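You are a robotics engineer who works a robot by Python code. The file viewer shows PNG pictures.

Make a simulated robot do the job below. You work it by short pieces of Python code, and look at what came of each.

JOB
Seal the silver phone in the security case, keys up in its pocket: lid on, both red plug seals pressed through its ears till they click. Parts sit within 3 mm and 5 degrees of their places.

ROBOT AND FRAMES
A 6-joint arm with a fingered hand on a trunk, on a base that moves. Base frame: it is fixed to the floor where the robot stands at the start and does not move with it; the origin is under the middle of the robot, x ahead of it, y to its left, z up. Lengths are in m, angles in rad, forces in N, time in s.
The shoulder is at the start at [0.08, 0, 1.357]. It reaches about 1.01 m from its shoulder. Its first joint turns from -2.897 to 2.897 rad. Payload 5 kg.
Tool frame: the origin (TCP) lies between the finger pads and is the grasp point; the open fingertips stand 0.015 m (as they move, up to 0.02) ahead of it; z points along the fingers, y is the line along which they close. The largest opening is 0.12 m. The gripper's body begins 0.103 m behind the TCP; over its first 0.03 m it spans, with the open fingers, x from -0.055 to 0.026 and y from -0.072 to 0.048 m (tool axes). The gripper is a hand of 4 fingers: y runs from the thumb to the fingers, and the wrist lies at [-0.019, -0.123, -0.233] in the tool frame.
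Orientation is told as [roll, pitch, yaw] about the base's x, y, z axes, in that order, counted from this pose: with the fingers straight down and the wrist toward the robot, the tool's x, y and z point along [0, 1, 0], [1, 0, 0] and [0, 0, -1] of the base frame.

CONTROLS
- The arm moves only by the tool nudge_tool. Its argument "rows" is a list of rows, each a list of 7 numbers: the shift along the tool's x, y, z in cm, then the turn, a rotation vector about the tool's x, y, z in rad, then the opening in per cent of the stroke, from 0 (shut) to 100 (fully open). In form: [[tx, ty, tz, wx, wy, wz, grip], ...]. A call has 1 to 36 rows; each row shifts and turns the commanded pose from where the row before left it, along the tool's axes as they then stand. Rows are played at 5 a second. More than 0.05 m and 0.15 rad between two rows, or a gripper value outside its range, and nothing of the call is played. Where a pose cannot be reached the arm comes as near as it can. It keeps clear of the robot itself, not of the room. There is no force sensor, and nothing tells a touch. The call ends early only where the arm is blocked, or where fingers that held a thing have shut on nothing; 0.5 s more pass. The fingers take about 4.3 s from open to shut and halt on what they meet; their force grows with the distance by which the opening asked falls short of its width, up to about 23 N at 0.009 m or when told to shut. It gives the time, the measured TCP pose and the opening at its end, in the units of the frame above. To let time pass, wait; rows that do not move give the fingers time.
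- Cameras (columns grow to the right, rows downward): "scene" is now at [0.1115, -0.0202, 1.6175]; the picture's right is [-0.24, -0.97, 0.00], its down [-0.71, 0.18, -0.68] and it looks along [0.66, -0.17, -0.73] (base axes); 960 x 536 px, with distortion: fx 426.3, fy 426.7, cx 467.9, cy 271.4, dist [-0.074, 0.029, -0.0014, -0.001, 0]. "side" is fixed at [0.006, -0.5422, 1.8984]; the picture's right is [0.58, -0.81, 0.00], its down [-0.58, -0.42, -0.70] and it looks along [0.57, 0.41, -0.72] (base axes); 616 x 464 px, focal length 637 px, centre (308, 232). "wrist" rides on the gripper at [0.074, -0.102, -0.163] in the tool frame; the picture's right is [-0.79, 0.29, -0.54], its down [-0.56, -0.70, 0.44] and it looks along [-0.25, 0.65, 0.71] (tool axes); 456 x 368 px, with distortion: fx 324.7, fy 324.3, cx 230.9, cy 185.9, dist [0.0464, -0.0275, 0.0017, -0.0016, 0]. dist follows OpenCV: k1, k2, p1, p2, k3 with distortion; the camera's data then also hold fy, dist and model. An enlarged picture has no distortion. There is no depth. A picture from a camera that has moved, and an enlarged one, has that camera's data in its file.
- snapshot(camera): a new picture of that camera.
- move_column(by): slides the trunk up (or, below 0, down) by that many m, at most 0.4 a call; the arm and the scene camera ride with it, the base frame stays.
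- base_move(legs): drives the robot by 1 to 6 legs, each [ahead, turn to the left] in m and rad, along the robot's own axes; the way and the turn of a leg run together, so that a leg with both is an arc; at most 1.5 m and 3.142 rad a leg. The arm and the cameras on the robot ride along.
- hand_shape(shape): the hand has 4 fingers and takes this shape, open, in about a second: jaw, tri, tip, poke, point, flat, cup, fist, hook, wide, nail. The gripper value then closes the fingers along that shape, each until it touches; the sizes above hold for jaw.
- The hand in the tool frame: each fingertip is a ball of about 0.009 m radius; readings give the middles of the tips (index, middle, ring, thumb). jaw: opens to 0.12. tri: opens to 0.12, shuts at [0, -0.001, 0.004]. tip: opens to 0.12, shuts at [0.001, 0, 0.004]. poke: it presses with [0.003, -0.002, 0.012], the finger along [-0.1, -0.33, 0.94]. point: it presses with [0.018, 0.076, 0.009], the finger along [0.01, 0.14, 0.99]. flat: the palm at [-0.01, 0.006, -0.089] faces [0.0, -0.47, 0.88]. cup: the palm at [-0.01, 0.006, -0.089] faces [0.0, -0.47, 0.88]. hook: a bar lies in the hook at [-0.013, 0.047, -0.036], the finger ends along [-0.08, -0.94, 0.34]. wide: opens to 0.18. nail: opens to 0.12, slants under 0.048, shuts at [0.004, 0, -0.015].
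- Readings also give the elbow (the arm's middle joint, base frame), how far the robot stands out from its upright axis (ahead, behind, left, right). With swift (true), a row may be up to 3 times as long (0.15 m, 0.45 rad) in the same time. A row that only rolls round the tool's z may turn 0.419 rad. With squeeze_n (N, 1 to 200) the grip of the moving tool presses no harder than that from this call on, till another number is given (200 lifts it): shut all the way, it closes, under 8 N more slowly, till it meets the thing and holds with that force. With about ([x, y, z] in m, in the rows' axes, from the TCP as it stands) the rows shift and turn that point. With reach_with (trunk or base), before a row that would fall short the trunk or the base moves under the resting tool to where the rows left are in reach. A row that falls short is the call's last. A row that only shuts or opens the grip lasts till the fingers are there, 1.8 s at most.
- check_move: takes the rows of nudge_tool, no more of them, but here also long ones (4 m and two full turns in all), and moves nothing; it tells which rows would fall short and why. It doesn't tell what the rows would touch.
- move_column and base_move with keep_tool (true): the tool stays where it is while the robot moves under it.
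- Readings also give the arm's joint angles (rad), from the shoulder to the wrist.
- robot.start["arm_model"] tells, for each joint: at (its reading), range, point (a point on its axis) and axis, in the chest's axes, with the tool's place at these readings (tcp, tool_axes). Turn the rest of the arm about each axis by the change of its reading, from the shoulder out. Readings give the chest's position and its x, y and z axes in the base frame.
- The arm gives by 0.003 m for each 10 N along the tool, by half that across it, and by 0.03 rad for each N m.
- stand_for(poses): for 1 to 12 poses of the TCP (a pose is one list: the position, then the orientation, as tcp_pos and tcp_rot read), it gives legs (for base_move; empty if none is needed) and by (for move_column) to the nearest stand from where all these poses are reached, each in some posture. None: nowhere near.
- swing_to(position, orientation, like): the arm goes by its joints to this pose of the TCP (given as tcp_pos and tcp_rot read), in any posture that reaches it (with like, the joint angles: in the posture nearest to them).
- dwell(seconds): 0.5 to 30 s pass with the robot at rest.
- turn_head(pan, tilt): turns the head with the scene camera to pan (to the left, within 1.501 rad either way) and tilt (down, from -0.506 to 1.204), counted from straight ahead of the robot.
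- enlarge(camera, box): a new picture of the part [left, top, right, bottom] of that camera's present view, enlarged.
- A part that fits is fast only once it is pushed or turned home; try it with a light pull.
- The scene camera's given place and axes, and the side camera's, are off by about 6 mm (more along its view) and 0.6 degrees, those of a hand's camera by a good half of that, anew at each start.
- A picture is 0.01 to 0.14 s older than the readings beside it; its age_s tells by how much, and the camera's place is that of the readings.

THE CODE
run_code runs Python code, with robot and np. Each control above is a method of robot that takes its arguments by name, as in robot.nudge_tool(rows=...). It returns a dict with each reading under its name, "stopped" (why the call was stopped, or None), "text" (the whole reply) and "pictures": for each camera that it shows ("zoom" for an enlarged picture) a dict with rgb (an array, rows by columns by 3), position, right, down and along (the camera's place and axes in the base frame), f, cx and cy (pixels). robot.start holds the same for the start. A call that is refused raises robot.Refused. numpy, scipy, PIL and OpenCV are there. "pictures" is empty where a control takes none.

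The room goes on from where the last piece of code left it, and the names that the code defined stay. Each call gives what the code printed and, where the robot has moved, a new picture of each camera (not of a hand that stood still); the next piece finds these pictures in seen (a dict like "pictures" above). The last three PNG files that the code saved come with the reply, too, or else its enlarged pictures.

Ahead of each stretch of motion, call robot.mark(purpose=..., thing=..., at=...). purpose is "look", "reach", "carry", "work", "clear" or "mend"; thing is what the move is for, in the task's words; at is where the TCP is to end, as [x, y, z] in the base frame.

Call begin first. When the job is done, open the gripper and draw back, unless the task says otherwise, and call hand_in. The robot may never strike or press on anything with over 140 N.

Request:
begin()

```text
The code runs in /workdir/runs/start0.
t: 0.0
tcp_pos: [0.6257, 0.3442, 1.1358]
tcp_rot: [-0.002, 0.0, -0.001]
width: 0.1196
shape: jaw
fingertips: [[0.0081, 0.068, 0.0039], [-0.0139, 0.0692, 0.0043], [-0.0353, 0.0691, -0.0002], [0.0001, -0.0689, 0.0026]]
joint angles: [-0.656, 0.803, 0.0, 1.777, -0.415, -2.005, 0.367]
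elbow: [0.3355, 0.1951, 1.1028]
trunk travel left (down, up): [-0.637, 0.203]
robot x, y, heading: [0.0019, -0.0023, 0.0]
stands out: [0.718, 0.296, 0.436, 0.338]
chest position: [-0.0004, -0.0001, 1.357]
chest axes: [[1.0, 0.0, -0.0001], [0.0, 1.0, -0.0001], [0.0001, 0.0001, 1.0]]
head pan, tilt: [-0.244, 0.819]
at 0 s; pictures: scene, wrist, side
```

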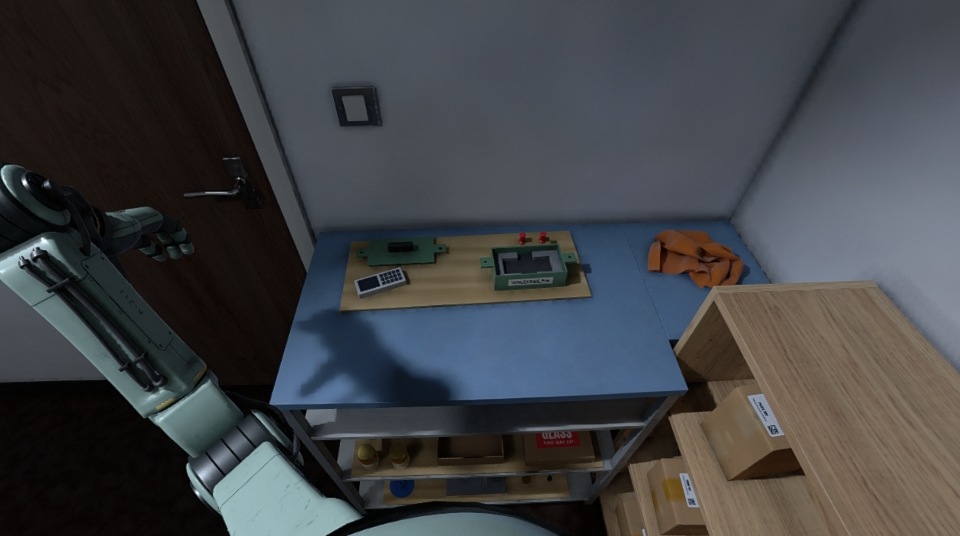

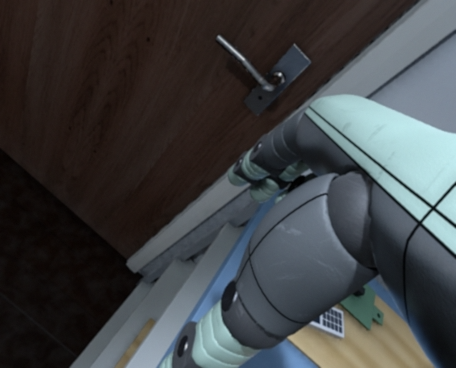

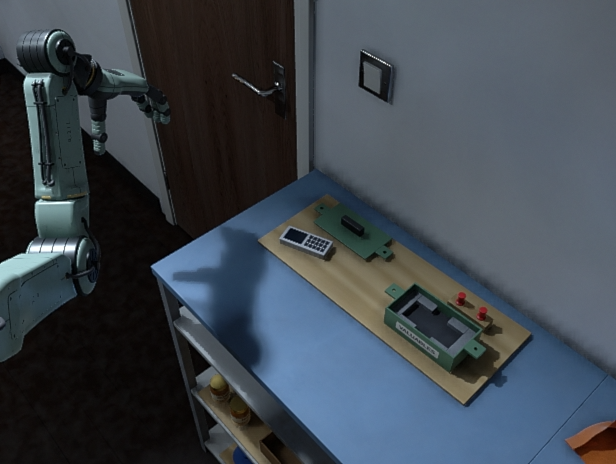

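```python
import pickle, json
print(robot.start.keys())
print(robot.start['arm_model'])
print(robot.start['text'])
from PIL import Image
Z={}
def zoom(cam,box,name):
    r=robot.enlarge(camera=cam,box=box)
    p=r['pictures']['zoom']
    Z[name]=p
    Image.fromarray(p['rgb']).save(name+'.png')
    print(name,{k:(v if k!='rgb' else v.shape) for k,v in p.items()})
    return p
zoom('scene',[470,220,590,300],'sc_case');
zoom('scene',[345,225,465,305],'sc_phone');
zoom('side',[375,270,505,380],'sd_case');
```

```text
dict_keys(['stopped', 'text', 't', 'tcp_pos', 'tcp_rot', 'width', 'shape', 'fingertips', 'joint angles', 'elbow', 'trunk travel left (down, up)', 'robot x, y, heading', 'stands out', 'chest position', 'chest axes', 'head pan, tilt', 'pictures', 'arm_model'])
{'at': [-0.65572, 0.80233, 0.0, 1.77692, -0.41609, -2.00556, 0.36687], 'range': [[-2.86234, 2.86234], [-1.15192, 2.16421], [0.0, 0.0], [0.03491, 2.56563], [-2.86234, 2.86234], [-2.00713, 2.00713], [-3.00197, 3.00197]], 'point': [[0.0799, -0.0002, 0.1051], [0.0799, -0.0002, 0.0001], [0.1495, 0.0534, -0.0848], [0.3332, 0.1947, -0.255], [0.4051, 0.2501, -0.1837], [0.5028, 0.3252, 0.0119], [0.5449, 0.3252, -0.044]], 'axis': [[0.0001, 0.0001, -1.0], [0.6097, -0.7926, 0.0], [0.0, 0.0, 0.0], [0.6097, -0.7926, 0.0], [0.4226, 0.3251, 0.846], [0.2867, -0.9335, 0.2155], [0.6017, 0.0005, -0.7987]], 'slides': [False, False, False, False, False, False, False], 'tcp': [0.6257, 0.3447, -0.2211], 'tool_axes': [[-0.0002, 1.0, 0.0004], [1.0, 0.0002, -0.0001], [-0.0001, 0.0004, -1.0]]}
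t: 0.0
tcp_pos: [0.6257, 0.3442, 1.1358]
tcp_rot: [-0.002, 0.0, -0.001]
width: 0.1196
shape: jaw
fingertips: [[0.0081, 0.068, 0.0039], [-0.0139, 0.0692, 0.0043], [-0.0353, 0.0691, -0.0002], [0.0001, -0.0689, 0.0026]]
joint angles: [-0.656, 0.803, 0.0, 1.777, -0.415, -2.005, 0.367]
elbow: [0.3355, 0.1951, 1.1028]
trunk travel left (down, up): [-0.637, 0.203]
robot x, y, heading: [0.0019, -0.0023, 0.0]
stands out: [0.718, 0.296, 0.436, 0.338]
chest position: [-0.0004, -0.0001, 1.357]
chest axes: [[1.0, 0.0, -0.0001], [0.0, 1.0, -0.0001], [0.0001, 0.0001, 1.0]]
head pan, tilt: [-0.244, 0.819]
sc_case {'position': array([ 0.1115, -0.0202,  1.6175]), 'right': array([-2.427e-01, -9.701e-01,  1.000e-04]), 'down': array([-0.708 ,  0.1771, -0.6836]), 'along': array([ 0.6632, -0.166 , -0.7298]), 'f': 2846.7, 'cx': 62.2, 'cy': 345.2, 'age_s': 0.03, 'rgb': (538, 960, 3)}
sc_phone {'position': array([ 0.1115, -0.0202,  1.6175]), 'right': array([-2.427e-01, -9.701e-01,  1.000e-04]), 'down': array([-0.708 ,  0.1771, -0.6836]), 'along': array([ 0.6632, -0.166 , -0.7298]), 'f': 2849.8, 'cx': 902.7, 'cy': 311.3, 'age_s': 0.03, 'rgb': (538, 960, 3)}
sd_case {'position': array([ 0.006 , -0.5422,  1.8984]), 'right': array([ 0.5817, -0.8134,  0.    ]), 'down': array([-0.5829, -0.4168, -0.6975]), 'along': array([ 0.5673,  0.4057, -0.7166]), 'f': 2688.7, 'cx': -248.8, 'cy': -160.3, 'age_s': 0.032, 'rgb': (464, 616, 3)}
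at 0 s; pictures: sc_case.png, sc_phone.png, sd_case.png
```

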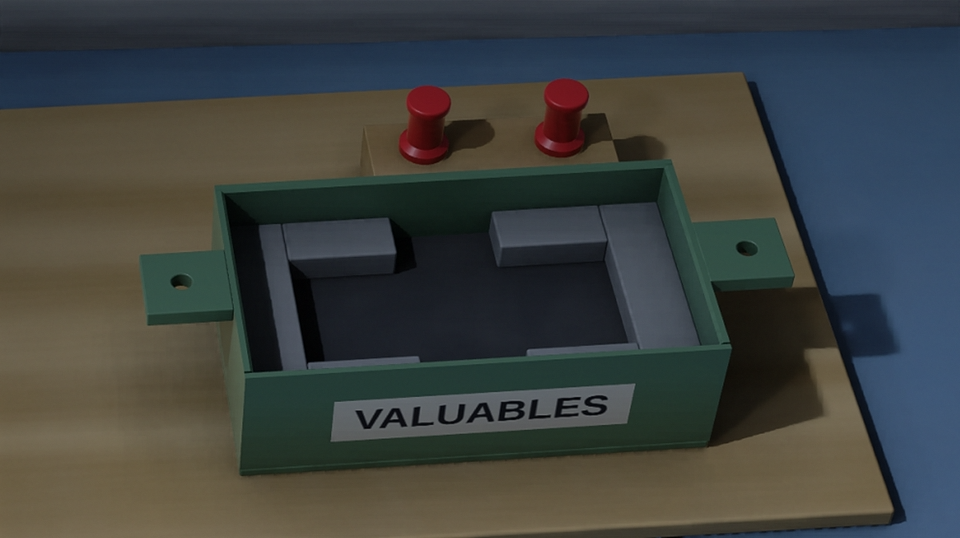

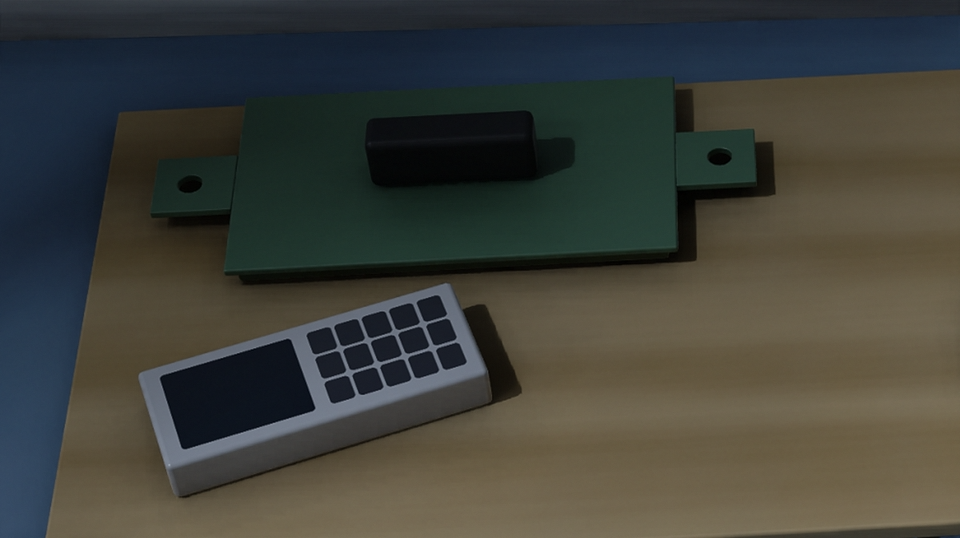

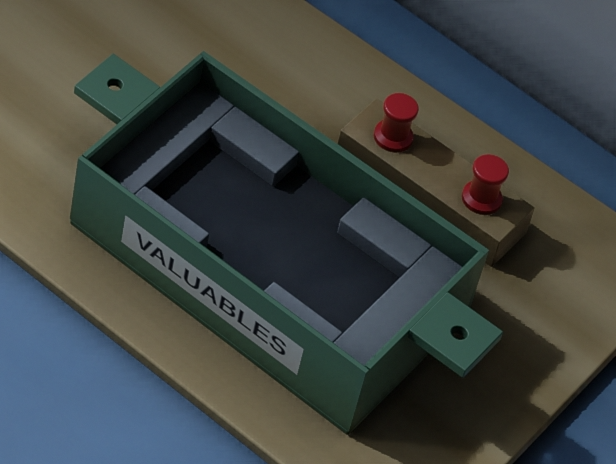

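```python
zoom('side',[270,185,400,283],'sd_phone');
zoom('side',[440,280,500,335],'sd_seal');
zoom('scene',[505,222,565,256],'sc_seal');
for c,p in robot.start['pictures'].items(): print(c,{k:(v if k!='rgb' else v.shape) for k,v in p.items()})
```

```text
sd_phone {'position': array([ 0.006 , -0.5422,  1.8984]), 'right': array([ 0.5817, -0.8134,  0.    ]), 'down': array([-0.5829, -0.4168, -0.6975]), 'along': array([ 0.5673,  0.4057, -0.7166]), 'f': 3018.0, 'cx': 180.2, 'cy': 222.5, 'age_s': 0.032, 'rgb': (464, 616, 3)}
sd_seal {'position': array([ 0.006 , -0.5422,  1.8984]), 'right': array([ 0.5817, -0.8134,  0.    ]), 'down': array([-0.5829, -0.4168, -0.6975]), 'along': array([ 0.5673,  0.4057, -0.7166]), 'f': 5377.5, 'cx': -1058.7, 'cy': -404.9, 'age_s': 0.032, 'rgb': (464, 616, 3)}
sc_seal {'position': array([ 0.1115, -0.0202,  1.6175]), 'right': array([-2.427e-01, -9.701e-01,  1.000e-04]), 'down': array([-0.708 ,  0.1771, -0.6836]), 'along': array([ 0.6632, -0.166 , -0.7298]), 'f': 6289.8, 'cx': -514.0, 'cy': 747.4, 'age_s': 0.03, 'rgb': (538, 960, 3)}
scene {'position': array([ 0.1115, -0.0202,  1.6175]), 'right': array([-2.427e-01, -9.701e-01,  1.000e-04]), 'down': array([-0.708 ,  0.1771, -0.6836]), 'along': array([ 0.6632, -0.166 , -0.7298]), 'f': 426.3, 'cx': 467.9, 'cy': 271.4, 'fy': 426.7, 'dist': array([-0.074 ,  0.029 , -0.0014, -0.001 ,  0.    ]), 'model': 'radial', 'age_s': 0.03, 'rgb': (536, 960, 3)}
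wrist {'position': array([0.5249, 0.4204, 1.2992]), 'right': array([ 0.2895, -0.7897,  0.5409]), 'down': array([-0.7017, -0.5595, -0.4411]), 'along': array([ 0.651 , -0.2519, -0.7161]), 'f': 324.7, 'cx': 230.9, 'cy': 185.9, 'fy': 324.3, 'dist': array([ 0.0464, -0.0275,  0.0017, -0.0016,  0.    ]), 'model': 'radial', 'age_s': 0.044, 'rgb': (368, 456, 3)}
side {'position': array([ 0.006 , -0.5422,  1.8984]), 'right': array([ 0.5817, -0.8134,  0.    ]), 'down': array([-0.5829, -0.4168, -0.6975]), 'along': array([ 0.5673,  0.4057, -0.7166]), 'f': 637.4, 'cx': 308.0, 'cy': 232.0, 'age_s': 0.032, 'rgb': (464, 616, 3)}
at 0 s; pictures: sd_phone.png, sd_seal.png, sc_seal.png
```

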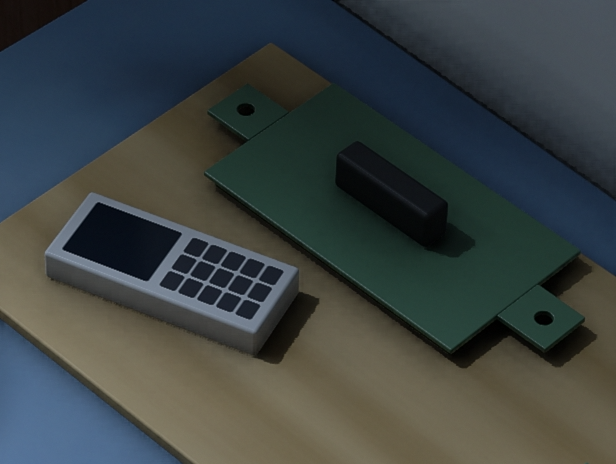

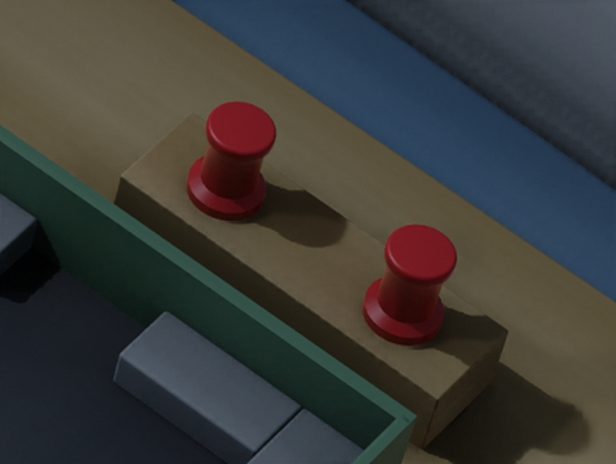

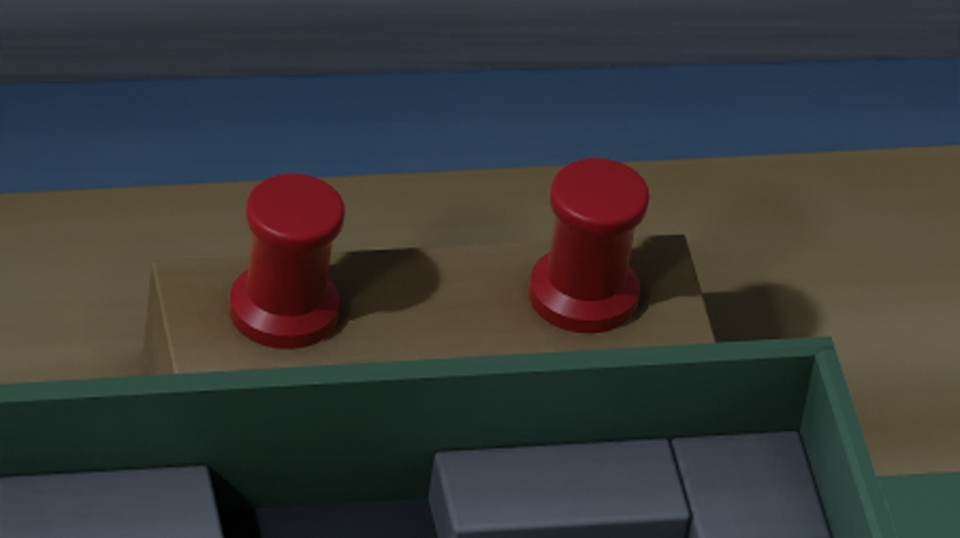

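```python
np.set_printoptions(precision=4,suppress=True,linewidth=160)
import cv2
def ray(p,uv):
    if 'dist' in p:
        K=np.array([[p['f'],0,p['cx']],[0,p['fy'],p['cy']],[0,0,1]])
        x,y=cv2.undistortPoints(np.array([[uv]],float),K,np.array(p['dist']))[0,0]
    else:
        x=(uv[0]-p['cx'])/p['f'];y=(uv[1]-p['cy'])/p['f']
    d=p['right']*x+p['down']*y+p['along']
    return np.array(p['position']),d/np.linalg.norm(d)
def proj(p,X):
    X=np.atleast_2d(X)-p['position']
    c=np.stack([X@p['right'],X@p['down'],X@p['along']],1)
    if 'dist' in p:
        K=np.array([[p['f'],0,p['cx']],[0,p['fy'],p['cy']],[0,0,1]])
        return cv2.projectPoints(c,np.zeros(3),np.zeros(3),K,np.array(p['dist']))[0][:,0]
    return np.stack([c[:,0]/c[:,2]*p['f']+p['cx'],c[:,1]/c[:,2]*p['f']+p['cy']],1)
def tri(*obs):
    A=np.zeros((3,3));b=np.zeros(3);R=[]
    for p,uv in obs:
        o,d=ray(p,uv);M=np.eye(3)-np.outer(d,d);A+=M;b+=M@o;R.append((o,M))
    X=np.linalg.solve(A,b)
    return X,[np.linalg.norm(M@(X-o)) for o,M in R]
def onz(p,uv,z):
    o,d=ray(p,uv);return o+d*(z-o[2])/d[2]
pts={
'case_holeL':(('sc_case',(181.5,281.5)),('sd_case',(115,84))),
'case_holeR':(('sc_case',(746.5,248.5)),('sd_case',(458.5,332.5))),
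'case_FL':(('sc_case',(244,376)),('sd_case',(79,157))),
'case_FR':(('sc_case',(732,348)),('sd_case',(366,373))),
'case_BL':(('sc_case',(216,186)),('sd_case',(203,51))),
'case_BR':(('sc_case',(670,160)),('sd_case',(488,251))),
'case_FLb':(('sc_case',(240,475)),('sd_case',(70,222))),
'case_FRb':(('sc_case',(708,447)),('sd_case',(348,433))),
'sealL':(('sc_seal',(295.5,207)),('sd_seal',(241,128))),
'sealR':(('sc_seal',(599.5,192)),('sd_seal',(420.5,252))),
'lid_holeL':(('sc_phone',(189.5,184)),('sd_phone',(245.5,109))),
'lid_holeR':(('sc_phone',(719.5,156.5)),('sd_phone',(543,317.5))),
'lid_FL':(('sc_phone',(224,271)),('sd_phone',(205,173))),
'lid_FR':(('sc_phone',(678,249)),('sd_phone',(450,351))),
'lid_BL':(('sc_phone',(246,98)),('sd_phone',(334,84))),
'lid_BR':(('sc_phone',(674,77)),('sd_phone',(579,252))),
'ph_BL':(('sc_phone',(138,373)),('sd_phone',(92,192))),
'ph_BR':(('sc_phone',(449,283)),('sd_phone',(299,268))),
'ph_FR':(('sc_phone',(488,373)),('sd_phone',(254,334))),
'ph_FL':(('sc_phone',(170,469)),('sd_phone',(46,254))),
'ph_FRb':(('sc_phone',(491,402)),('sd_phone',(254,356))),
'ph_FLb':(('sc_phone',(178,497)),('sd_phone',(48,277))),
'board_BL':(('sc_phone',(119,112)),('sd_phone',(271,43))),
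'h_BL':(('sc_phone',(368,118)),('sd_phone',(356,141))),
'h_BR':(('sc_phone',(532,110)),('sd_phone',(448,202))),
}
P={}
for k,o in pts.items():
    X,r=tri(*[(Z[n],uv) for n,uv in o]);P[k]=X;print(k,X,np.round(r[0],4))
```

```text
case_holeL [ 0.7447 -0.2217  0.9344] 0.0047
case_holeR [ 0.7105 -0.4096  0.9371] 0.005
case_FL [ 0.6989 -0.2298  0.934 ] 0.0046
case_FR [ 0.6695 -0.3868  0.9367] 0.0049
case_BL [ 0.7848 -0.2453  0.9357] 0.0048
case_BR [ 0.7574 -0.4016  0.9366] 0.0054
case_FLb [ 0.6981 -0.2303  0.8858] 0.0043
case_FRb [ 0.6696 -0.3867  0.8885] 0.0042
sealL [ 0.8141 -0.3334  0.9299] 0.0053
sealR [ 0.8049 -0.3823  0.9304] 0.0054
lid_holeL [0.8893 0.0497 0.8917] 0.0045
lid_holeR [ 0.8533 -0.139   0.8946] 0.0049
lid_FL [0.8439 0.0415 0.8896] 0.0047
lid_FR [ 0.8121 -0.1154  0.8935] 0.0045
lid_BL [0.9303 0.0255 0.8911] 0.0052
lid_BR [ 0.8986 -0.1312  0.8948] 0.0054
ph_BL [0.7972 0.0736 0.8955] 0.0042
ph_BR [ 0.8109 -0.0344  0.8983] 0.0042
ph_FR [ 0.7649 -0.0413  0.8993] 0.0043
ph_FL [0.7522 0.0663 0.8955] 0.0037
ph_FRb [ 0.7662 -0.0408  0.883 ] 0.0043
ph_FLb [0.7533 0.0665 0.8794] 0.004
board_BL [0.9459 0.0733 0.881 ] 0.005
h_BL [ 0.8828 -0.0175  0.9142] 0.0052
h_BR [ 0.8719 -0.0751  0.9156] 0.0047
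at 0 s; pictures: none, as the robot has not moved
```

```python
from scipy.spatial.transform import Rotation as Rot
R0=np.array([[0,1,0],[1,0,0],[0,0,-1.]]).T
def Rtool(rpy): return Rot.from_euler('xyz',rpy).as_matrix()@R0
def tips(st): return np.array(st['tcp_pos'])+np.array(st['fingertips'])@Rtool(st['tcp_rot']).T
st=robot.start
def show(name,pts3=None,rad=None,gain=1.6,out=None,cam=None):
    p=Z[name]; q=cam or p
    im=np.clip(255*(p['rgb']/255.)**(1/gain),0,255).astype(np.uint8).copy()
    if pts3 is not None:
        uv=proj(q,pts3)
        for X,u in zip(np.atleast_2d(pts3),uv):
            r=2 if rad is None else rad*q['f']/((X-q['position'])@q['along'])
            cv2.circle(im,(int(u[0]*16),int(u[1]*16)),int(r*16),(255,255,0),1,cv2.LINE_AA,4)
    Image.fromarray(im).save((out or name)+'.png')
zoom('scene',[90,190,220,275],'sc_hand0');zoom('side',[70,60,200,165],'sd_hand0')
show('sc_hand0',tips(st),0.009);show('sd_hand0',tips(st),0.009)
zoom('wrist',[130,100,456,368],'wr0');show('wr0',tips(st),0.009)
```

```text
sc_hand0 {'position': array([ 0.1115, -0.0202,  1.6175]), 'right': array([-0.2427, -0.9701,  0.0001]), 'down': array([-0.708 ,  0.1771, -0.6836]), 'along': array([ 0.6632, -0.166 , -0.7298]), 'f': 2589.9, 'cx': 2444.0, 'cy': 511.7, 'age_s': 0.03, 'rgb': (538, 960, 3)}
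sd_hand0 {'position': array([ 0.006 , -0.5422,  1.8984]), 'right': array([ 0.5817, -0.8134,  0.    ]), 'down': array([-0.5829, -0.4168, -0.6975]), 'along': array([ 0.5673,  0.4057, -0.7166]), 'f': 2816.8, 'cx': 1072.5, 'cy': 760.1, 'age_s': 0.032, 'rgb': (464, 616, 3)}
wr0 {'position': array([0.5249, 0.4204, 1.2992]), 'right': array([ 0.2895, -0.7897,  0.5409]), 'down': array([-0.7017, -0.5595, -0.4411]), 'along': array([ 0.651 , -0.2519, -0.7161]), 'f': 455.7, 'cx': 142.2, 'cy': 120.3, 'age_s': 0.044, 'rgb': (373, 456, 3)}
at 0 s; pictures: sc_hand0.png, sd_hand0.png, wr0.png
```

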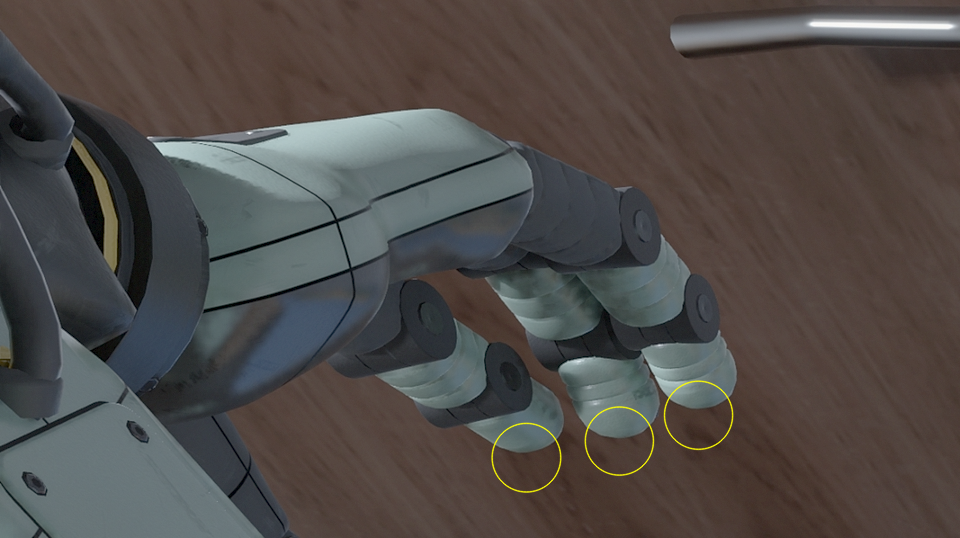

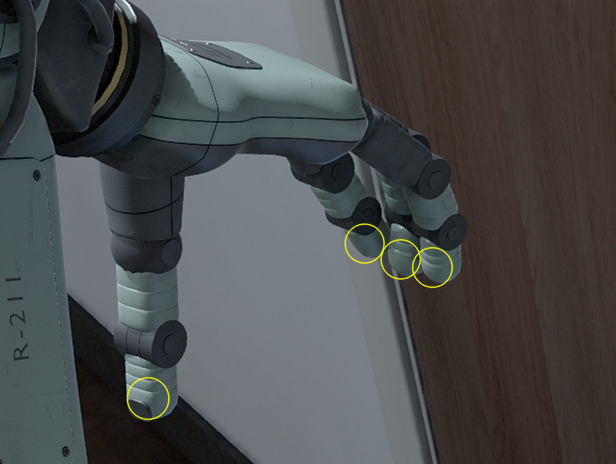

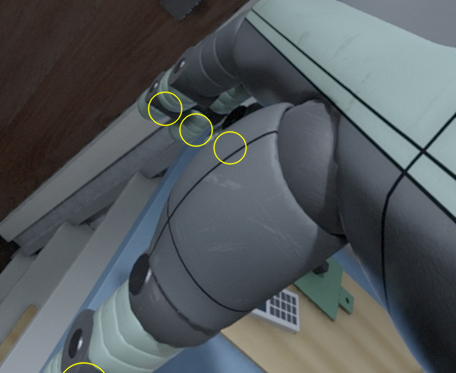

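```python
def zoom(cam,box,name,save=True):
    r=robot.enlarge(camera=cam,box=[int(round(b)) for b in box])
    p=r['pictures']['zoom'];p['cam']=cam
    Z[name]=p
    if save: show(name)
    return p
for k in Z: Z[k]['cam']={'sc':'scene','sd':'side','wr':'wrist'}[k[:2]]
zoom('scene',[310,75,410,135],'sc_sw');zoom('side',[340,40,420,110],'sd_sw')
zoom('scene',[480,238,580,294],'sc_case2')
```

```text
at 0 s; pictures: sc_sw.png, sd_sw.png, sc_case2.png
```

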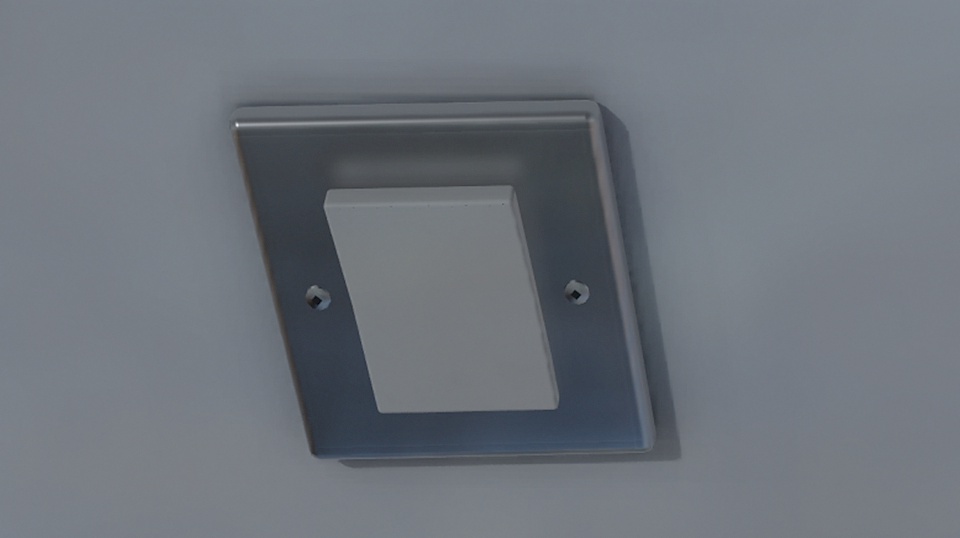

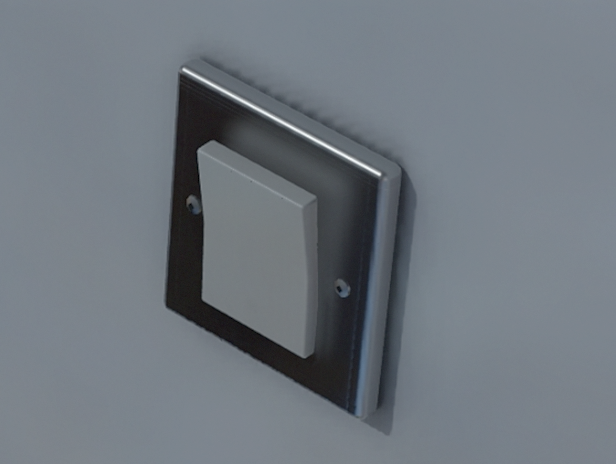

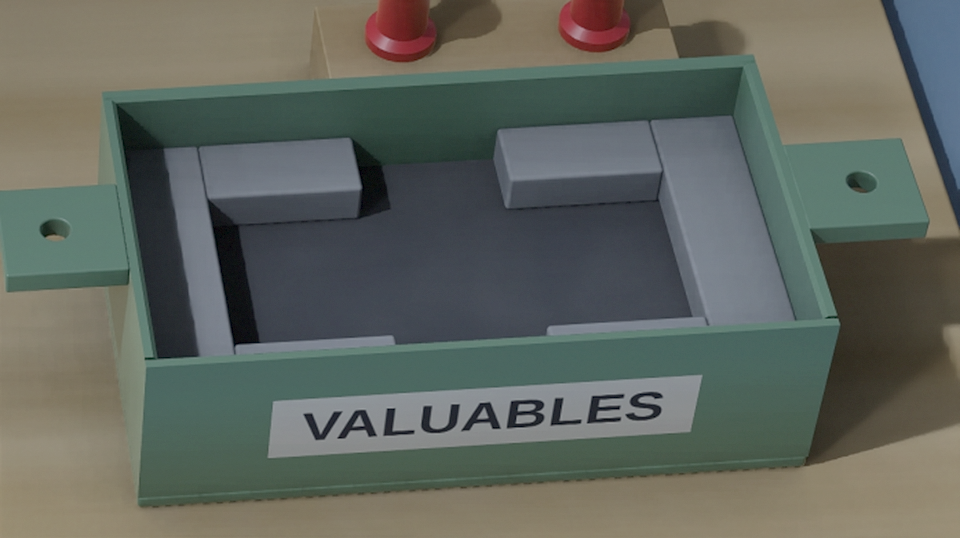

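```python
zoom('scene',[200,220,480,420],'sc_tab');zoom('side',[140,150,340,300],'sd_tab')
zoom('side',[382,280,490,376],'sd_case2')
```

```text
at 0 s; pictures: sc_tab.png, sd_tab.png, sd_case2.png
```

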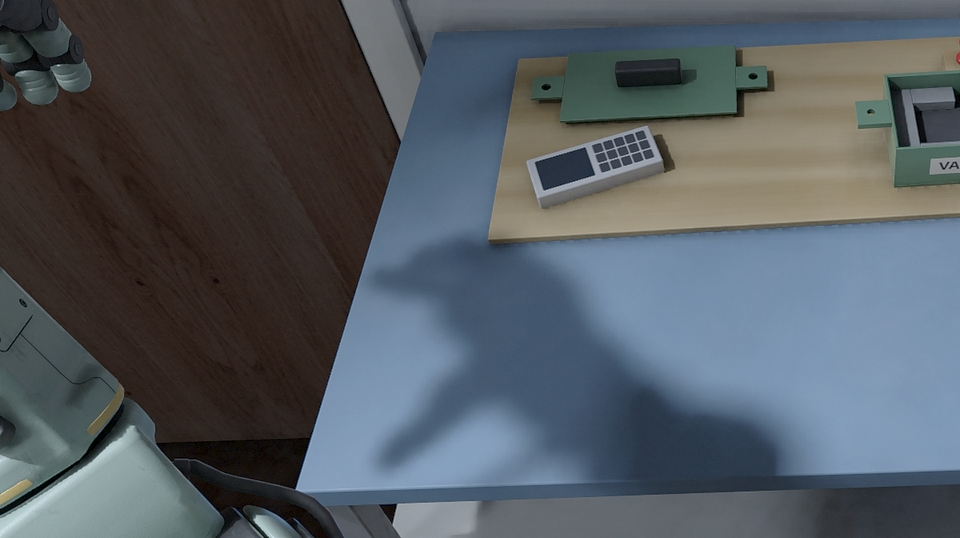

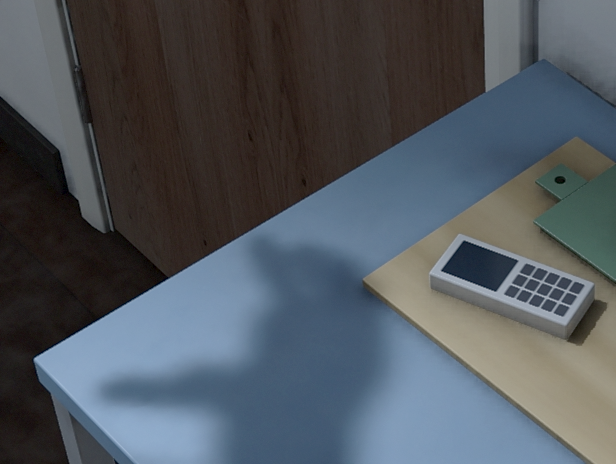

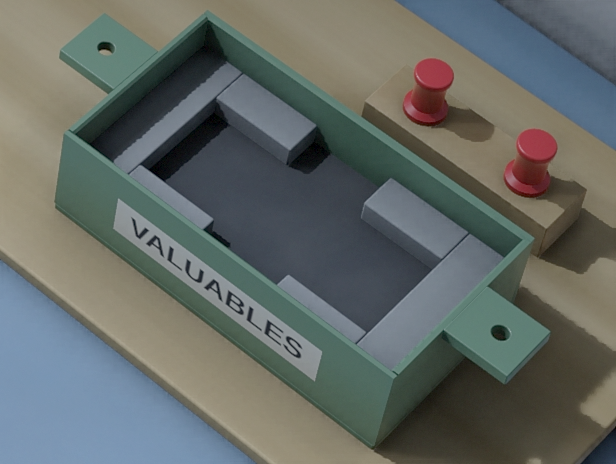

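```python
from scipy.optimize import least_squares
pts.update({
'swL':(('sc_sw',(318,297.5)),('sd_sw',(194,205))),
'swR':(('sc_sw',(577,292.5)),('sd_sw',(342,288))),
'tabBL':(('sc_tab',(435,32)),('sd_tab',(545,59))),
'tabFL':(('sc_tab',(295.5,492)),('sd_tab',(34,359))),
'board_FL':(('sc_tab',(488,240)),('sd_tab',(362,279.5))),
'rPIP':(('sc_hand0',(641,225)),('sd_hand0',(435,179))),
'rDIP':(('sc_hand0',(705,305)),('sd_hand0',(455,231))),
'iPIP':(('sc_hand0',(429,317)),('sd_hand0',(341,175))),
'iDIP':(('sc_hand0',(511,376)),('sd_hand0',(371,215))),
'lab_TL':(('sc_case2',(272.5,402)),('sd_case2',(118,198))),
'lab_TR':(('sc_case2',(702,375)),('sd_case2',(322,352))),
'lab_BL':(('sc_case2',(268,458)),('sd_case2',(113.5,227))),
'lab_BR':(('sc_case2',(691,431.5)),('sd_case2',(315,382))),
'pk_BL':(('sc_case2',(207,198)),('sd_case2',(216,96))),
'pk_BLw':(('sc_case2',(198,147)),('sd_case2',(243,74))),
'gap_BL':(('sc_case2',(362,189)),('sd_case2',(291,149))),
'gap_BLb':(('sc_case2',(359,218)),('sd_case2',(288,164))),
'gap_BLw':(('sc_case2',(351,138)),('sd_case2',(317,125))),
'gap_BR':(('sc_case2',(510,179)),('sd_case2',(364,202))),
'gap_BRb':(('sc_case2',(505,209)),('sd_case2',(361,217))),
'gap_BRw':(('sc_case2',(498,129)),('sd_case2',(390,178))),
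'pk_BR':(('sc_case2',(663,170)),('sd_case2',(442,258))),
'pk_BRw':(('sc_case2',(650,121)),('sd_case2',(468,233))),
'pk_FL':(('sc_case2',(235,345)),('sd_case2',(139,166))),
'gap_FL':(('sc_case2',(394,336)),('sd_case2',(214,220))),
'gap_FR':(('sc_case2',(548,326)),('sd_case2',(288,275))),
'pk_FR':(('sc_case2',(706,317)),('sd_case2',(366,333))),
})
# anchors: (picture, uv, X known, sigma m)
T=tips(robot.start)
anch=[('sc_hand0',(526,417),T[0],.002),('sc_hand0',(611,400),T[1],.002),('sc_hand0',(695,371),T[2],.002),
('sd_hand0',(366,241),T[0],.002),('sd_hand0',(405,259),T[1],.002),('sd_hand0',(439,262),T[2],.002),('sd_hand0',(151,397),T[3],.002)]
levels=[['case_holeL','case_holeR','case_FL','case_FR','case_BL','case_BR'],['case_FLb','case_FRb','board_BL','board_FL','ph_FRb','ph_FLb'],['sealL','sealR'],
['lid_holeL','lid_holeR','lid_FL','lid_FR','lid_BL','lid_BR'],['swL','swR'],['tabBL','tabFL'],['lab_TL','lab_TR'],['lab_BL','lab_BR']]
CAL={'scene':np.zeros(6),'side':np.zeros(6),'wrist':np.zeros(6)}
def corr(p,cal=None):
    c=(cal or CAL)[p['cam']]
    A=np.stack([p['right'],p['down'],p['along']],1)
    U,_,Vt=np.linalg.svd(A);A=U@Vt
    B=A@Rot.from_rotvec(c[3:]).as_matrix()
    q=dict(p);q['position']=p['position']+A@c[:3];q['right'],q['down'],q['along']=B.T
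    return q
cams=['scene','side','wrist']
def BA(verbose=True):
    global CAL,P
    keys=list(pts)
    X0=np.array([tri(*[(corr(Z[n]),uv) for n,uv in pts[k]])[0] for k in keys])
    names=set(n for k in keys for n,_ in pts[k])|set(a[0] for a in anch)
    idx={n:[(i,uv) for i,k in enumerate(keys) for m,uv in pts[k] if m==n] for n in names}
    def f(x):
        cal={c:x[6*i:6*i+6] for i,c in enumerate(cams)};X=x[18:].reshape(-1,3);r=[]
        C={n:corr(Z[n],cal) for n in names}
        for n in names:
            if idx[n]: r+=list((proj(C[n],X[[i for i,_ in idx[n]]])-np.array([u for _,u in idx[n]])).ravel()/1.0)
        for n,uv,Xk,s in anch:
            r+=list((proj(C[n],Xk)[0]-uv)*((Xk-C[n]['position'])@C[n]['along'])/C[n]['f']/s)
        for L in levels:
            z=X[[keys.index(k) for k in L],2];r+=list((z-z.mean())/0.0003)
        for c in cams:
            s=.55 if c=='wrist' else 1
            r+=list(cal[c]/(s*np.array([.004,.004,.007,.006,.006,.006])))
        return np.array(r)
    s=least_squares(f,np.r_[np.concatenate([CAL[c] for c in cams]),X0.ravel()],loss='soft_l1',f_scale=1.5,x_scale=0.001)
    CAL={c:s.x[6*i:6*i+6] for i,c in enumerate(cams)}
    P=dict(zip(keys,s.x[18:].reshape(-1,3)))
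    cov=np.linalg.inv(s.jac.T@s.jac);sd=np.sqrt(np.diag(cov))
    print(CAL,s.cost,len(s.fun))
    if verbose:
        for i,k in enumerate(keys): print(k,P[k],sd[18+3*i:21+3*i],np.round(tri(*[(corr(Z[n]),uv) for n,uv in pts[k]])[1],4))
BA()
c=(P['case_holeL']+P['case_holeR'])/2;u=P['case_holeL']-P['case_holeR'];print(np.linalg.norm(u));u/=np.linalg.norm(u);v=np.cross(u,[0,0,1])
print(c,np.arctan2(v[1],v[0]))
for k in P:
    if k[:2] in('pk','ga','ca','se'): d=P[k]-c;print(k,np.round(np.array([d@v,d@u,d[2]])*1000,1))
```

```text
{'scene': array([-0.0045,  0.0063,  0.0079, -0.0083, -0.0004,  0.0055]), 'side': array([ 0.0039,  0.0032, -0.0012,  0.001 , -0.0044,  0.0003]), 'wrist': array([-0., -0., -0., -0., -0.,  0.])} 25.64588468534986 268
case_holeL [ 0.751  -0.2169  0.9144] [0.0039 0.0026 0.0043] [0.0001 0.0001]
case_holeR [ 0.7178 -0.4077  0.9144] [0.0042 0.0034 0.0043] [0. 0.]
case_FL [ 0.7045 -0.225   0.9144] [0.0037 0.0026 0.0043] [0.0002 0.0002]
case_FR [ 0.6762 -0.3845  0.9144] [0.0039 0.0033 0.0043] [0.0001 0.0001]
case_BL [ 0.7924 -0.241   0.9145] [0.0042 0.0027 0.0043] [0.0001 0.0001]
case_BR [ 0.7651 -0.3995  0.9144] [0.0044 0.0034 0.0043] [0.0002 0.0002]
case_FLb [ 0.7039 -0.2255  0.8648] [0.0038 0.0026 0.0045] [0.0001 0.0001]
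case_FRb [ 0.6762 -0.3844  0.8648] [0.0041 0.0033 0.0045] [0.0006 0.0006]
sealL [ 0.8222 -0.3304  0.908 ] [0.0044 0.0031 0.0044] [0. 0.]
sealR [ 0.8132 -0.38    0.9079] [0.0045 0.0033 0.0044] [0. 0.]
lid_holeL [0.8949 0.0572 0.8744] [0.0044 0.0022 0.0045] [0.0001 0.0001]
lid_holeR [ 0.8605 -0.1332  0.8745] [0.0044 0.0024 0.0045] [0.0001 0.0001]
lid_FL [0.8476 0.0486 0.8743] [0.0041 0.0022 0.0045] [0.0003 0.0003]
lid_FR [ 0.8181 -0.1093  0.8744] [0.0041 0.0023 0.0045] [0.0001 0.0001]
lid_BL [0.9359 0.0326 0.8744] [0.0047 0.0023 0.0045] [0.0003 0.0003]
lid_BR [ 0.9066 -0.1253  0.8745] [0.0047 0.0024 0.0045] [0.0003 0.0003]
ph_BL [0.8012 0.0811 0.8797] [0.004  0.0022 0.0045] [0. 0.]
ph_BR [ 0.8162 -0.0276  0.8805] [0.0041 0.0022 0.0045] [0.0003 0.0003]
ph_FR [ 0.7697 -0.0345  0.8816] [0.0039 0.0021 0.0044] [0. 0.]
ph_FL [0.7557 0.0738 0.8798] [0.0037 0.0021 0.0045] [0.0002 0.0002]
ph_FRb [ 0.7713 -0.0339  0.8648] [0.0038 0.0021 0.0045] [0.0001 0.0001]
ph_FLb [0.756  0.0738 0.8647] [0.0037 0.0021 0.0045] [0.0001 0.0001]
board_BL [0.9511 0.0807 0.8647] [0.0048 0.0024 0.0045] [0.0001 0.0001]
h_BL [ 0.889  -0.0106  0.8966] [0.0045 0.0022 0.0045] [0.0004 0.0004]
h_BR [ 0.8784 -0.0687  0.8971] [0.0044 0.0023 0.0045] [0.0002 0.0002]
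swL [1.0024 0.0344 1.1916] [0.0047 0.0023 0.0031] [0.0001 0.0001]
swR [ 0.9891 -0.0267  1.1916] [0.0046 0.0023 0.0031] [0.0001 0.0001]
tabBL [1.0223 0.1609 0.8557] [0.0057 0.0028 0.0049] [0.0001 0.0001]
tabFL [0.5459 0.2653 0.8557] [0.0029 0.003  0.0049] [0.0002 0.0002]
board_FL [0.7339 0.1201 0.8647] [0.0035 0.0023 0.0045] [0.0002 0.0002]
rPIP [0.6937 0.2974 1.1869] [0.0032 0.0027 0.0029] [0. 0.]
rDIP [0.7004 0.299  1.1545] [0.0032 0.0027 0.003 ] [0.0002 0.0002]
iPIP [0.6825 0.3473 1.1775] [0.0032 0.0029 0.0029] [0.0008 0.0008]
iDIP [0.6931 0.3466 1.1477] [0.0033 0.0029 0.0031] [0.0004 0.0004]
lab_TL [ 0.6983 -0.2547  0.8999] [0.0038 0.0027 0.0043] [0.0001 0.0001]
lab_TR [ 0.6811 -0.3544  0.8999] [0.0039 0.0031 0.0043] [0.0001 0.0001]
lab_BL [ 0.6982 -0.2549  0.88  ] [0.0038 0.0027 0.0044] [0.0002 0.0002]
lab_BR [ 0.6809 -0.3546  0.88  ] [0.004  0.0032 0.0044] [0.0002 0.0002]
pk_BL [ 0.768  -0.2607  0.8971] [0.0041 0.0028 0.0044] [0.0002 0.0002]
pk_BLw [ 0.7855 -0.2639  0.8968] [0.0042 0.0028 0.0044] [0.0002 0.0002]
gap_BL [ 0.7619 -0.2985  0.8967] [0.0042 0.0029 0.0044] [0.0003 0.0003]
gap_BLb [ 0.762  -0.2986  0.8864] [0.0042 0.0029 0.0045] [0.0004 0.0004]
gap_BLw [ 0.7788 -0.3014  0.8972] [0.0042 0.0029 0.0044] [0.0001 0.0001]
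gap_BR [ 0.7555 -0.3345  0.8972] [0.0042 0.0031 0.0044] [0. 0.]
gap_BRb [ 0.7561 -0.3347  0.8861] [0.0042 0.0031 0.0045] [0.0002 0.0002]
gap_BRw [ 0.7723 -0.3376  0.8975] [0.0043 0.0031 0.0045] [0.0002 0.0002]
pk_BR [ 0.7487 -0.3718  0.8975] [0.0042 0.0033 0.0045] [0. 0.]
pk_BRw [ 0.7653 -0.3749  0.8978] [0.0043 0.0033 0.0045] [0. 0.]
pk_FL [ 0.7196 -0.2526  0.8972] [0.0039 0.0027 0.0044] [0.0004 0.0004]
gap_FL [ 0.7136 -0.2901  0.8966] [0.0039 0.0029 0.0044] [0.0001 0.0001]
gap_FR [ 0.7072 -0.3264  0.8969] [0.004  0.003  0.0044] [0.0001 0.0001]
pk_FR [ 0.7003 -0.3636  0.8972] [0.004  0.0032 0.0044] [0.0001 0.0001]
0.19370842879224878
[ 0.7344 -0.3123  0.9144] -0.17218376423575266
case_holeL [-0.  96.9 -0. ]
case_holeR [ -0.  -96.9   0. ]
case_FL [-44.4  80.9  -0. ]
case_FR [-45.1 -81.1   0. ]
case_BL [44.9 80.2  0.1]
case_BR [ 45.1 -80.7  -0. ]
case_FLb [-45.   80.3 -49.7]
case_FRb [-45.1 -81.  -49.6]
sealL [89.5 -2.8 -6.5]
sealR [ 89.2 -53.2  -6.5]
pk_BL [ 24.3  56.6 -17.4]
pk_BLw [ 42.   56.4 -17.6]
gap_BL [ 24.7  18.3 -17.7]
gap_BLb [ 24.8  18.2 -28. ]
gap_BLw [ 41.8  18.4 -17.2]
gap_BR [ 24.5 -18.3 -17.3]
gap_BRb [ 25.2 -18.3 -28.3]
gap_BRw [ 41.6 -18.4 -16.9]
pk_BR [ 24.3 -56.2 -16.9]
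pk_BRw [ 41.1 -56.4 -16.6]
pk_FL [-24.9  56.3 -17.3]
gap_FL [-24.4  18.3 -17.8]
gap_FR [-24.4 -18.5 -17.6]
pk_FR [-24.8 -56.3 -17.2]
at 0 s; pictures: none, as the robot has not moved
```

```python
q=corr(Z['sc_case2'])
for uv in [(116,102),(745,67),(156,358),(827,317),(103,93),(752,55),(146,366),(840,323)]:
    d=onz(q,uv,c[2])-c;print(np.round([d@v*1000,d@u*1000],1))
# motion helpers
cmd={'p':np.array([0.6257,0.3445,1.1359]),'R':Rtool([0,0,0]),'g':100.}
LAST=robot.start
def pose_rows(poses,start=None):
    s=start or cmd;p,R=s['p'].copy(),s['R'].copy();rows=[]
    for p2,R2,g in poses:
        rows.append([float(a) for a in np.r_[R.T@(p2-p)*100,Rot.from_matrix(R.T@R2).as_rotvec(),g]]);p,R=p2,R2
    return rows
def path(ctrl,rpy=None,g=None,step=0.04,astep=0.12,start=None,n=None,rot_end=1.0,g_span=(0,1),R1=None):
    # bezier through control points with eased speed
    s=start or cmd
    C=np.array([s['p']]+[np.array(x,float) for x in ctrl]);m=len(C)-1
    from math import comb
    t=np.linspace(0,1,400);B=sum(comb(m,i)*(t**i*(1-t)**(m-i))[:,None]*C[i] for i in range(m+1))
    L=np.r_[0,np.cumsum(np.linalg.norm(np.diff(B,axis=0),axis=1))]
    if R1 is None: R1=s['R'] if rpy is None else Rtool(rpy)
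    w=Rot.from_matrix(s['R'].T@R1).as_rotvec();g1=s['g'] if g is None else g
    if n is None: n=max(1,int(np.ceil(1.35*max(L[-1]/step,np.linalg.norm(w)/astep/rot_end))))
    out=[]
    for i in range(1,n+1):
        a=i/n;e=0.4*a+0.6*(3*a*a-2*a**3)
        p=np.array([np.interp(e*L[-1],L,B[:,k]) for k in range(3)]) if L[-1]>1e-9 else C[-1]
        ge=np.clip((a-g_span[0])/(g_span[1]-g_span[0]),0,1)
        out.append((p,s['R']@Rot.from_rotvec(w*min(1,e/rot_end)).as_matrix(),s['g']+(g1-s['g'])*ge))
    return out
def endof(ps): return {'p':ps[-1][0],'R':ps[-1][1],'g':ps[-1][2]}
def brief(r):
    for k in ['stopped','t','tcp_pos','tcp_rot','width','fingertips','joint angles','elbow','chest position']: print(k,r.get(k))
def play(poses,**kw):
    global LAST
    r=robot.nudge_tool(rows=pose_rows(poses),**kw);LAST=r
    cmd.update(endof(poses));brief(r);print('cmd',cmd['p'],Rot.from_matrix(cmd['R']@R0.T).as_euler('xyz'),cmd['g'])
    if r['stopped']: print(r['text'])
    return r
def G(mm): return mm/1.2
for name,p,yaw in [('phone',[.786,.023,.878],.133),('case',[.7344,-.3123,.90],-.172),('caseup',[.7344,-.3123,.98],-.172),('lid',[.8777,-.038,.89],-.179),('lidup',[.8777,-.038,.96],-.179),('sealL',[.822,-.33,.9],-.172),('sealR',[.813,-.38,.9],-.172),('sealR',[.813,-.38,.9],-.5)]:
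    print(name,robot.check_move(rows=pose_rows([(np.array(p),Rtool([0,0,yaw]),100)]))['text'])
```

```text
[41.6 77.6]
[ 41.4 -77.8]
[-42.8  78.1]
[-42.5 -78.4]
[45.  80.4]
[ 45.5 -80.5]
[-45.   80.7]
[-44.6 -81. ]
phone every row is in reach
fingertips at the last pose, as now bent (base frame): [[0.852, 0.04, 0.874], [0.856, 0.019, 0.873], [0.859, -0.003, 0.878], [0.718, 0.014, 0.876]]
case every row is in reach
fingertips at the last pose, as now bent (base frame): [[0.803, -0.316, 0.896], [0.8, -0.337, 0.895], [0.796, -0.359, 0.9], [0.667, -0.3, 0.898]]
caseup every row is in reach
fingertips at the last pose, as now bent (base frame): [[0.803, -0.316, 0.976], [0.8, -0.337, 0.975], [0.796, -0.359, 0.98], [0.667, -0.3, 0.978]]
lid every row is in reach
fingertips at the last pose, as now bent (base frame): [[0.946, -0.042, 0.886], [0.943, -0.064, 0.885], [0.939, -0.085, 0.89], [0.81, -0.025, 0.888]]
lidup every row is in reach
fingertips at the last pose, as now bent (base frame): [[0.946, -0.042, 0.956], [0.943, -0.064, 0.955], [0.939, -0.085, 0.96], [0.81, -0.025, 0.958]]
sealL every row is in reach
fingertips at the last pose, as now bent (base frame): [[0.891, -0.333, 0.896], [0.888, -0.355, 0.895], [0.884, -0.377, 0.9], [0.754, -0.318, 0.898]]
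sealR every row is in reach
fingertips at the last pose, as now bent (base frame): [[0.882, -0.383, 0.896], [0.879, -0.405, 0.895], [0.875, -0.427, 0.9], [0.745, -0.368, 0.898]]
sealR every row is in reach
fingertips at the last pose, as now bent (base frame): [[0.877, -0.405, 0.896], [0.867, -0.425, 0.895], [0.856, -0.444, 0.9], [0.753, -0.346, 0.898]]
at 0 s; pictures: scene, wrist, side
```

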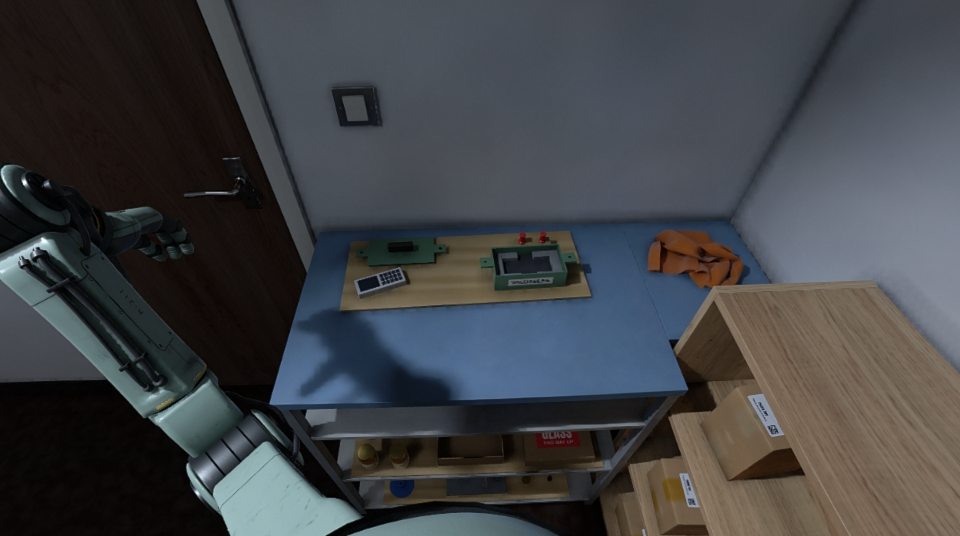

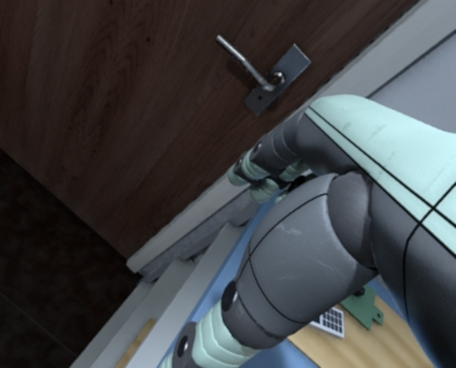

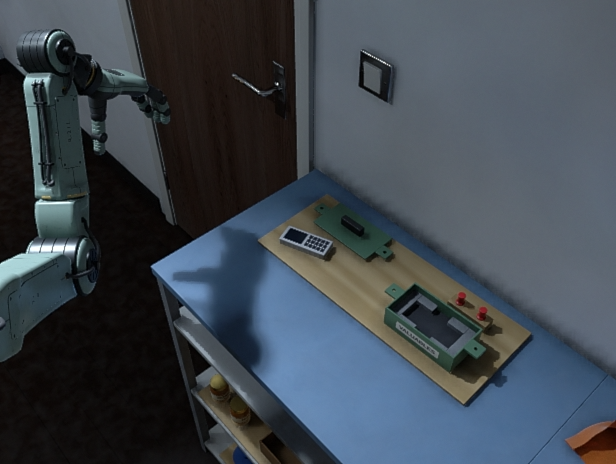

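```python
FULL={k:dict(v,cam=k) for k,v in robot.start['pictures'].items()}
def zat(cam,X,name,mag=6,save=True):
    p=dict(robot.snapshot(camera=cam)['pictures'][cam],cam=cam)
    uv=proj(corr(p),np.array(X))[0];h,w=p['rgb'].shape[:2]
    a,b=w/mag/2,h/mag/2
    uv=np.clip(uv,[a,b],[w-a,h-b])
    return zoom(cam,[uv[0]-a,uv[1]-b,uv[0]+a,uv[1]+b],name,save)
for k in ['case_holeL','case_holeR','lid_holeL','lid_holeR','sealL','sealR']:
    zat('scene',P[k],'sc_'+k,16,False);zat('side',P[k],'sd_'+k,12,False)
zat('scene',[.8777,-.038,.885],'sc_handle',14,False);zat('side',[.8777,-.038,.885],'sd_handle',10,False)
zat('scene',[.786,.023,.875],'sc_ph',12);zat('side',[.786,.023,.875],'sd_ph',9)
zoom('wrist',[300,275,400,355],'wr_ph0')
```

```text
at 0 s; pictures: sc_ph.png, sd_ph.png, wr_ph0.png
```

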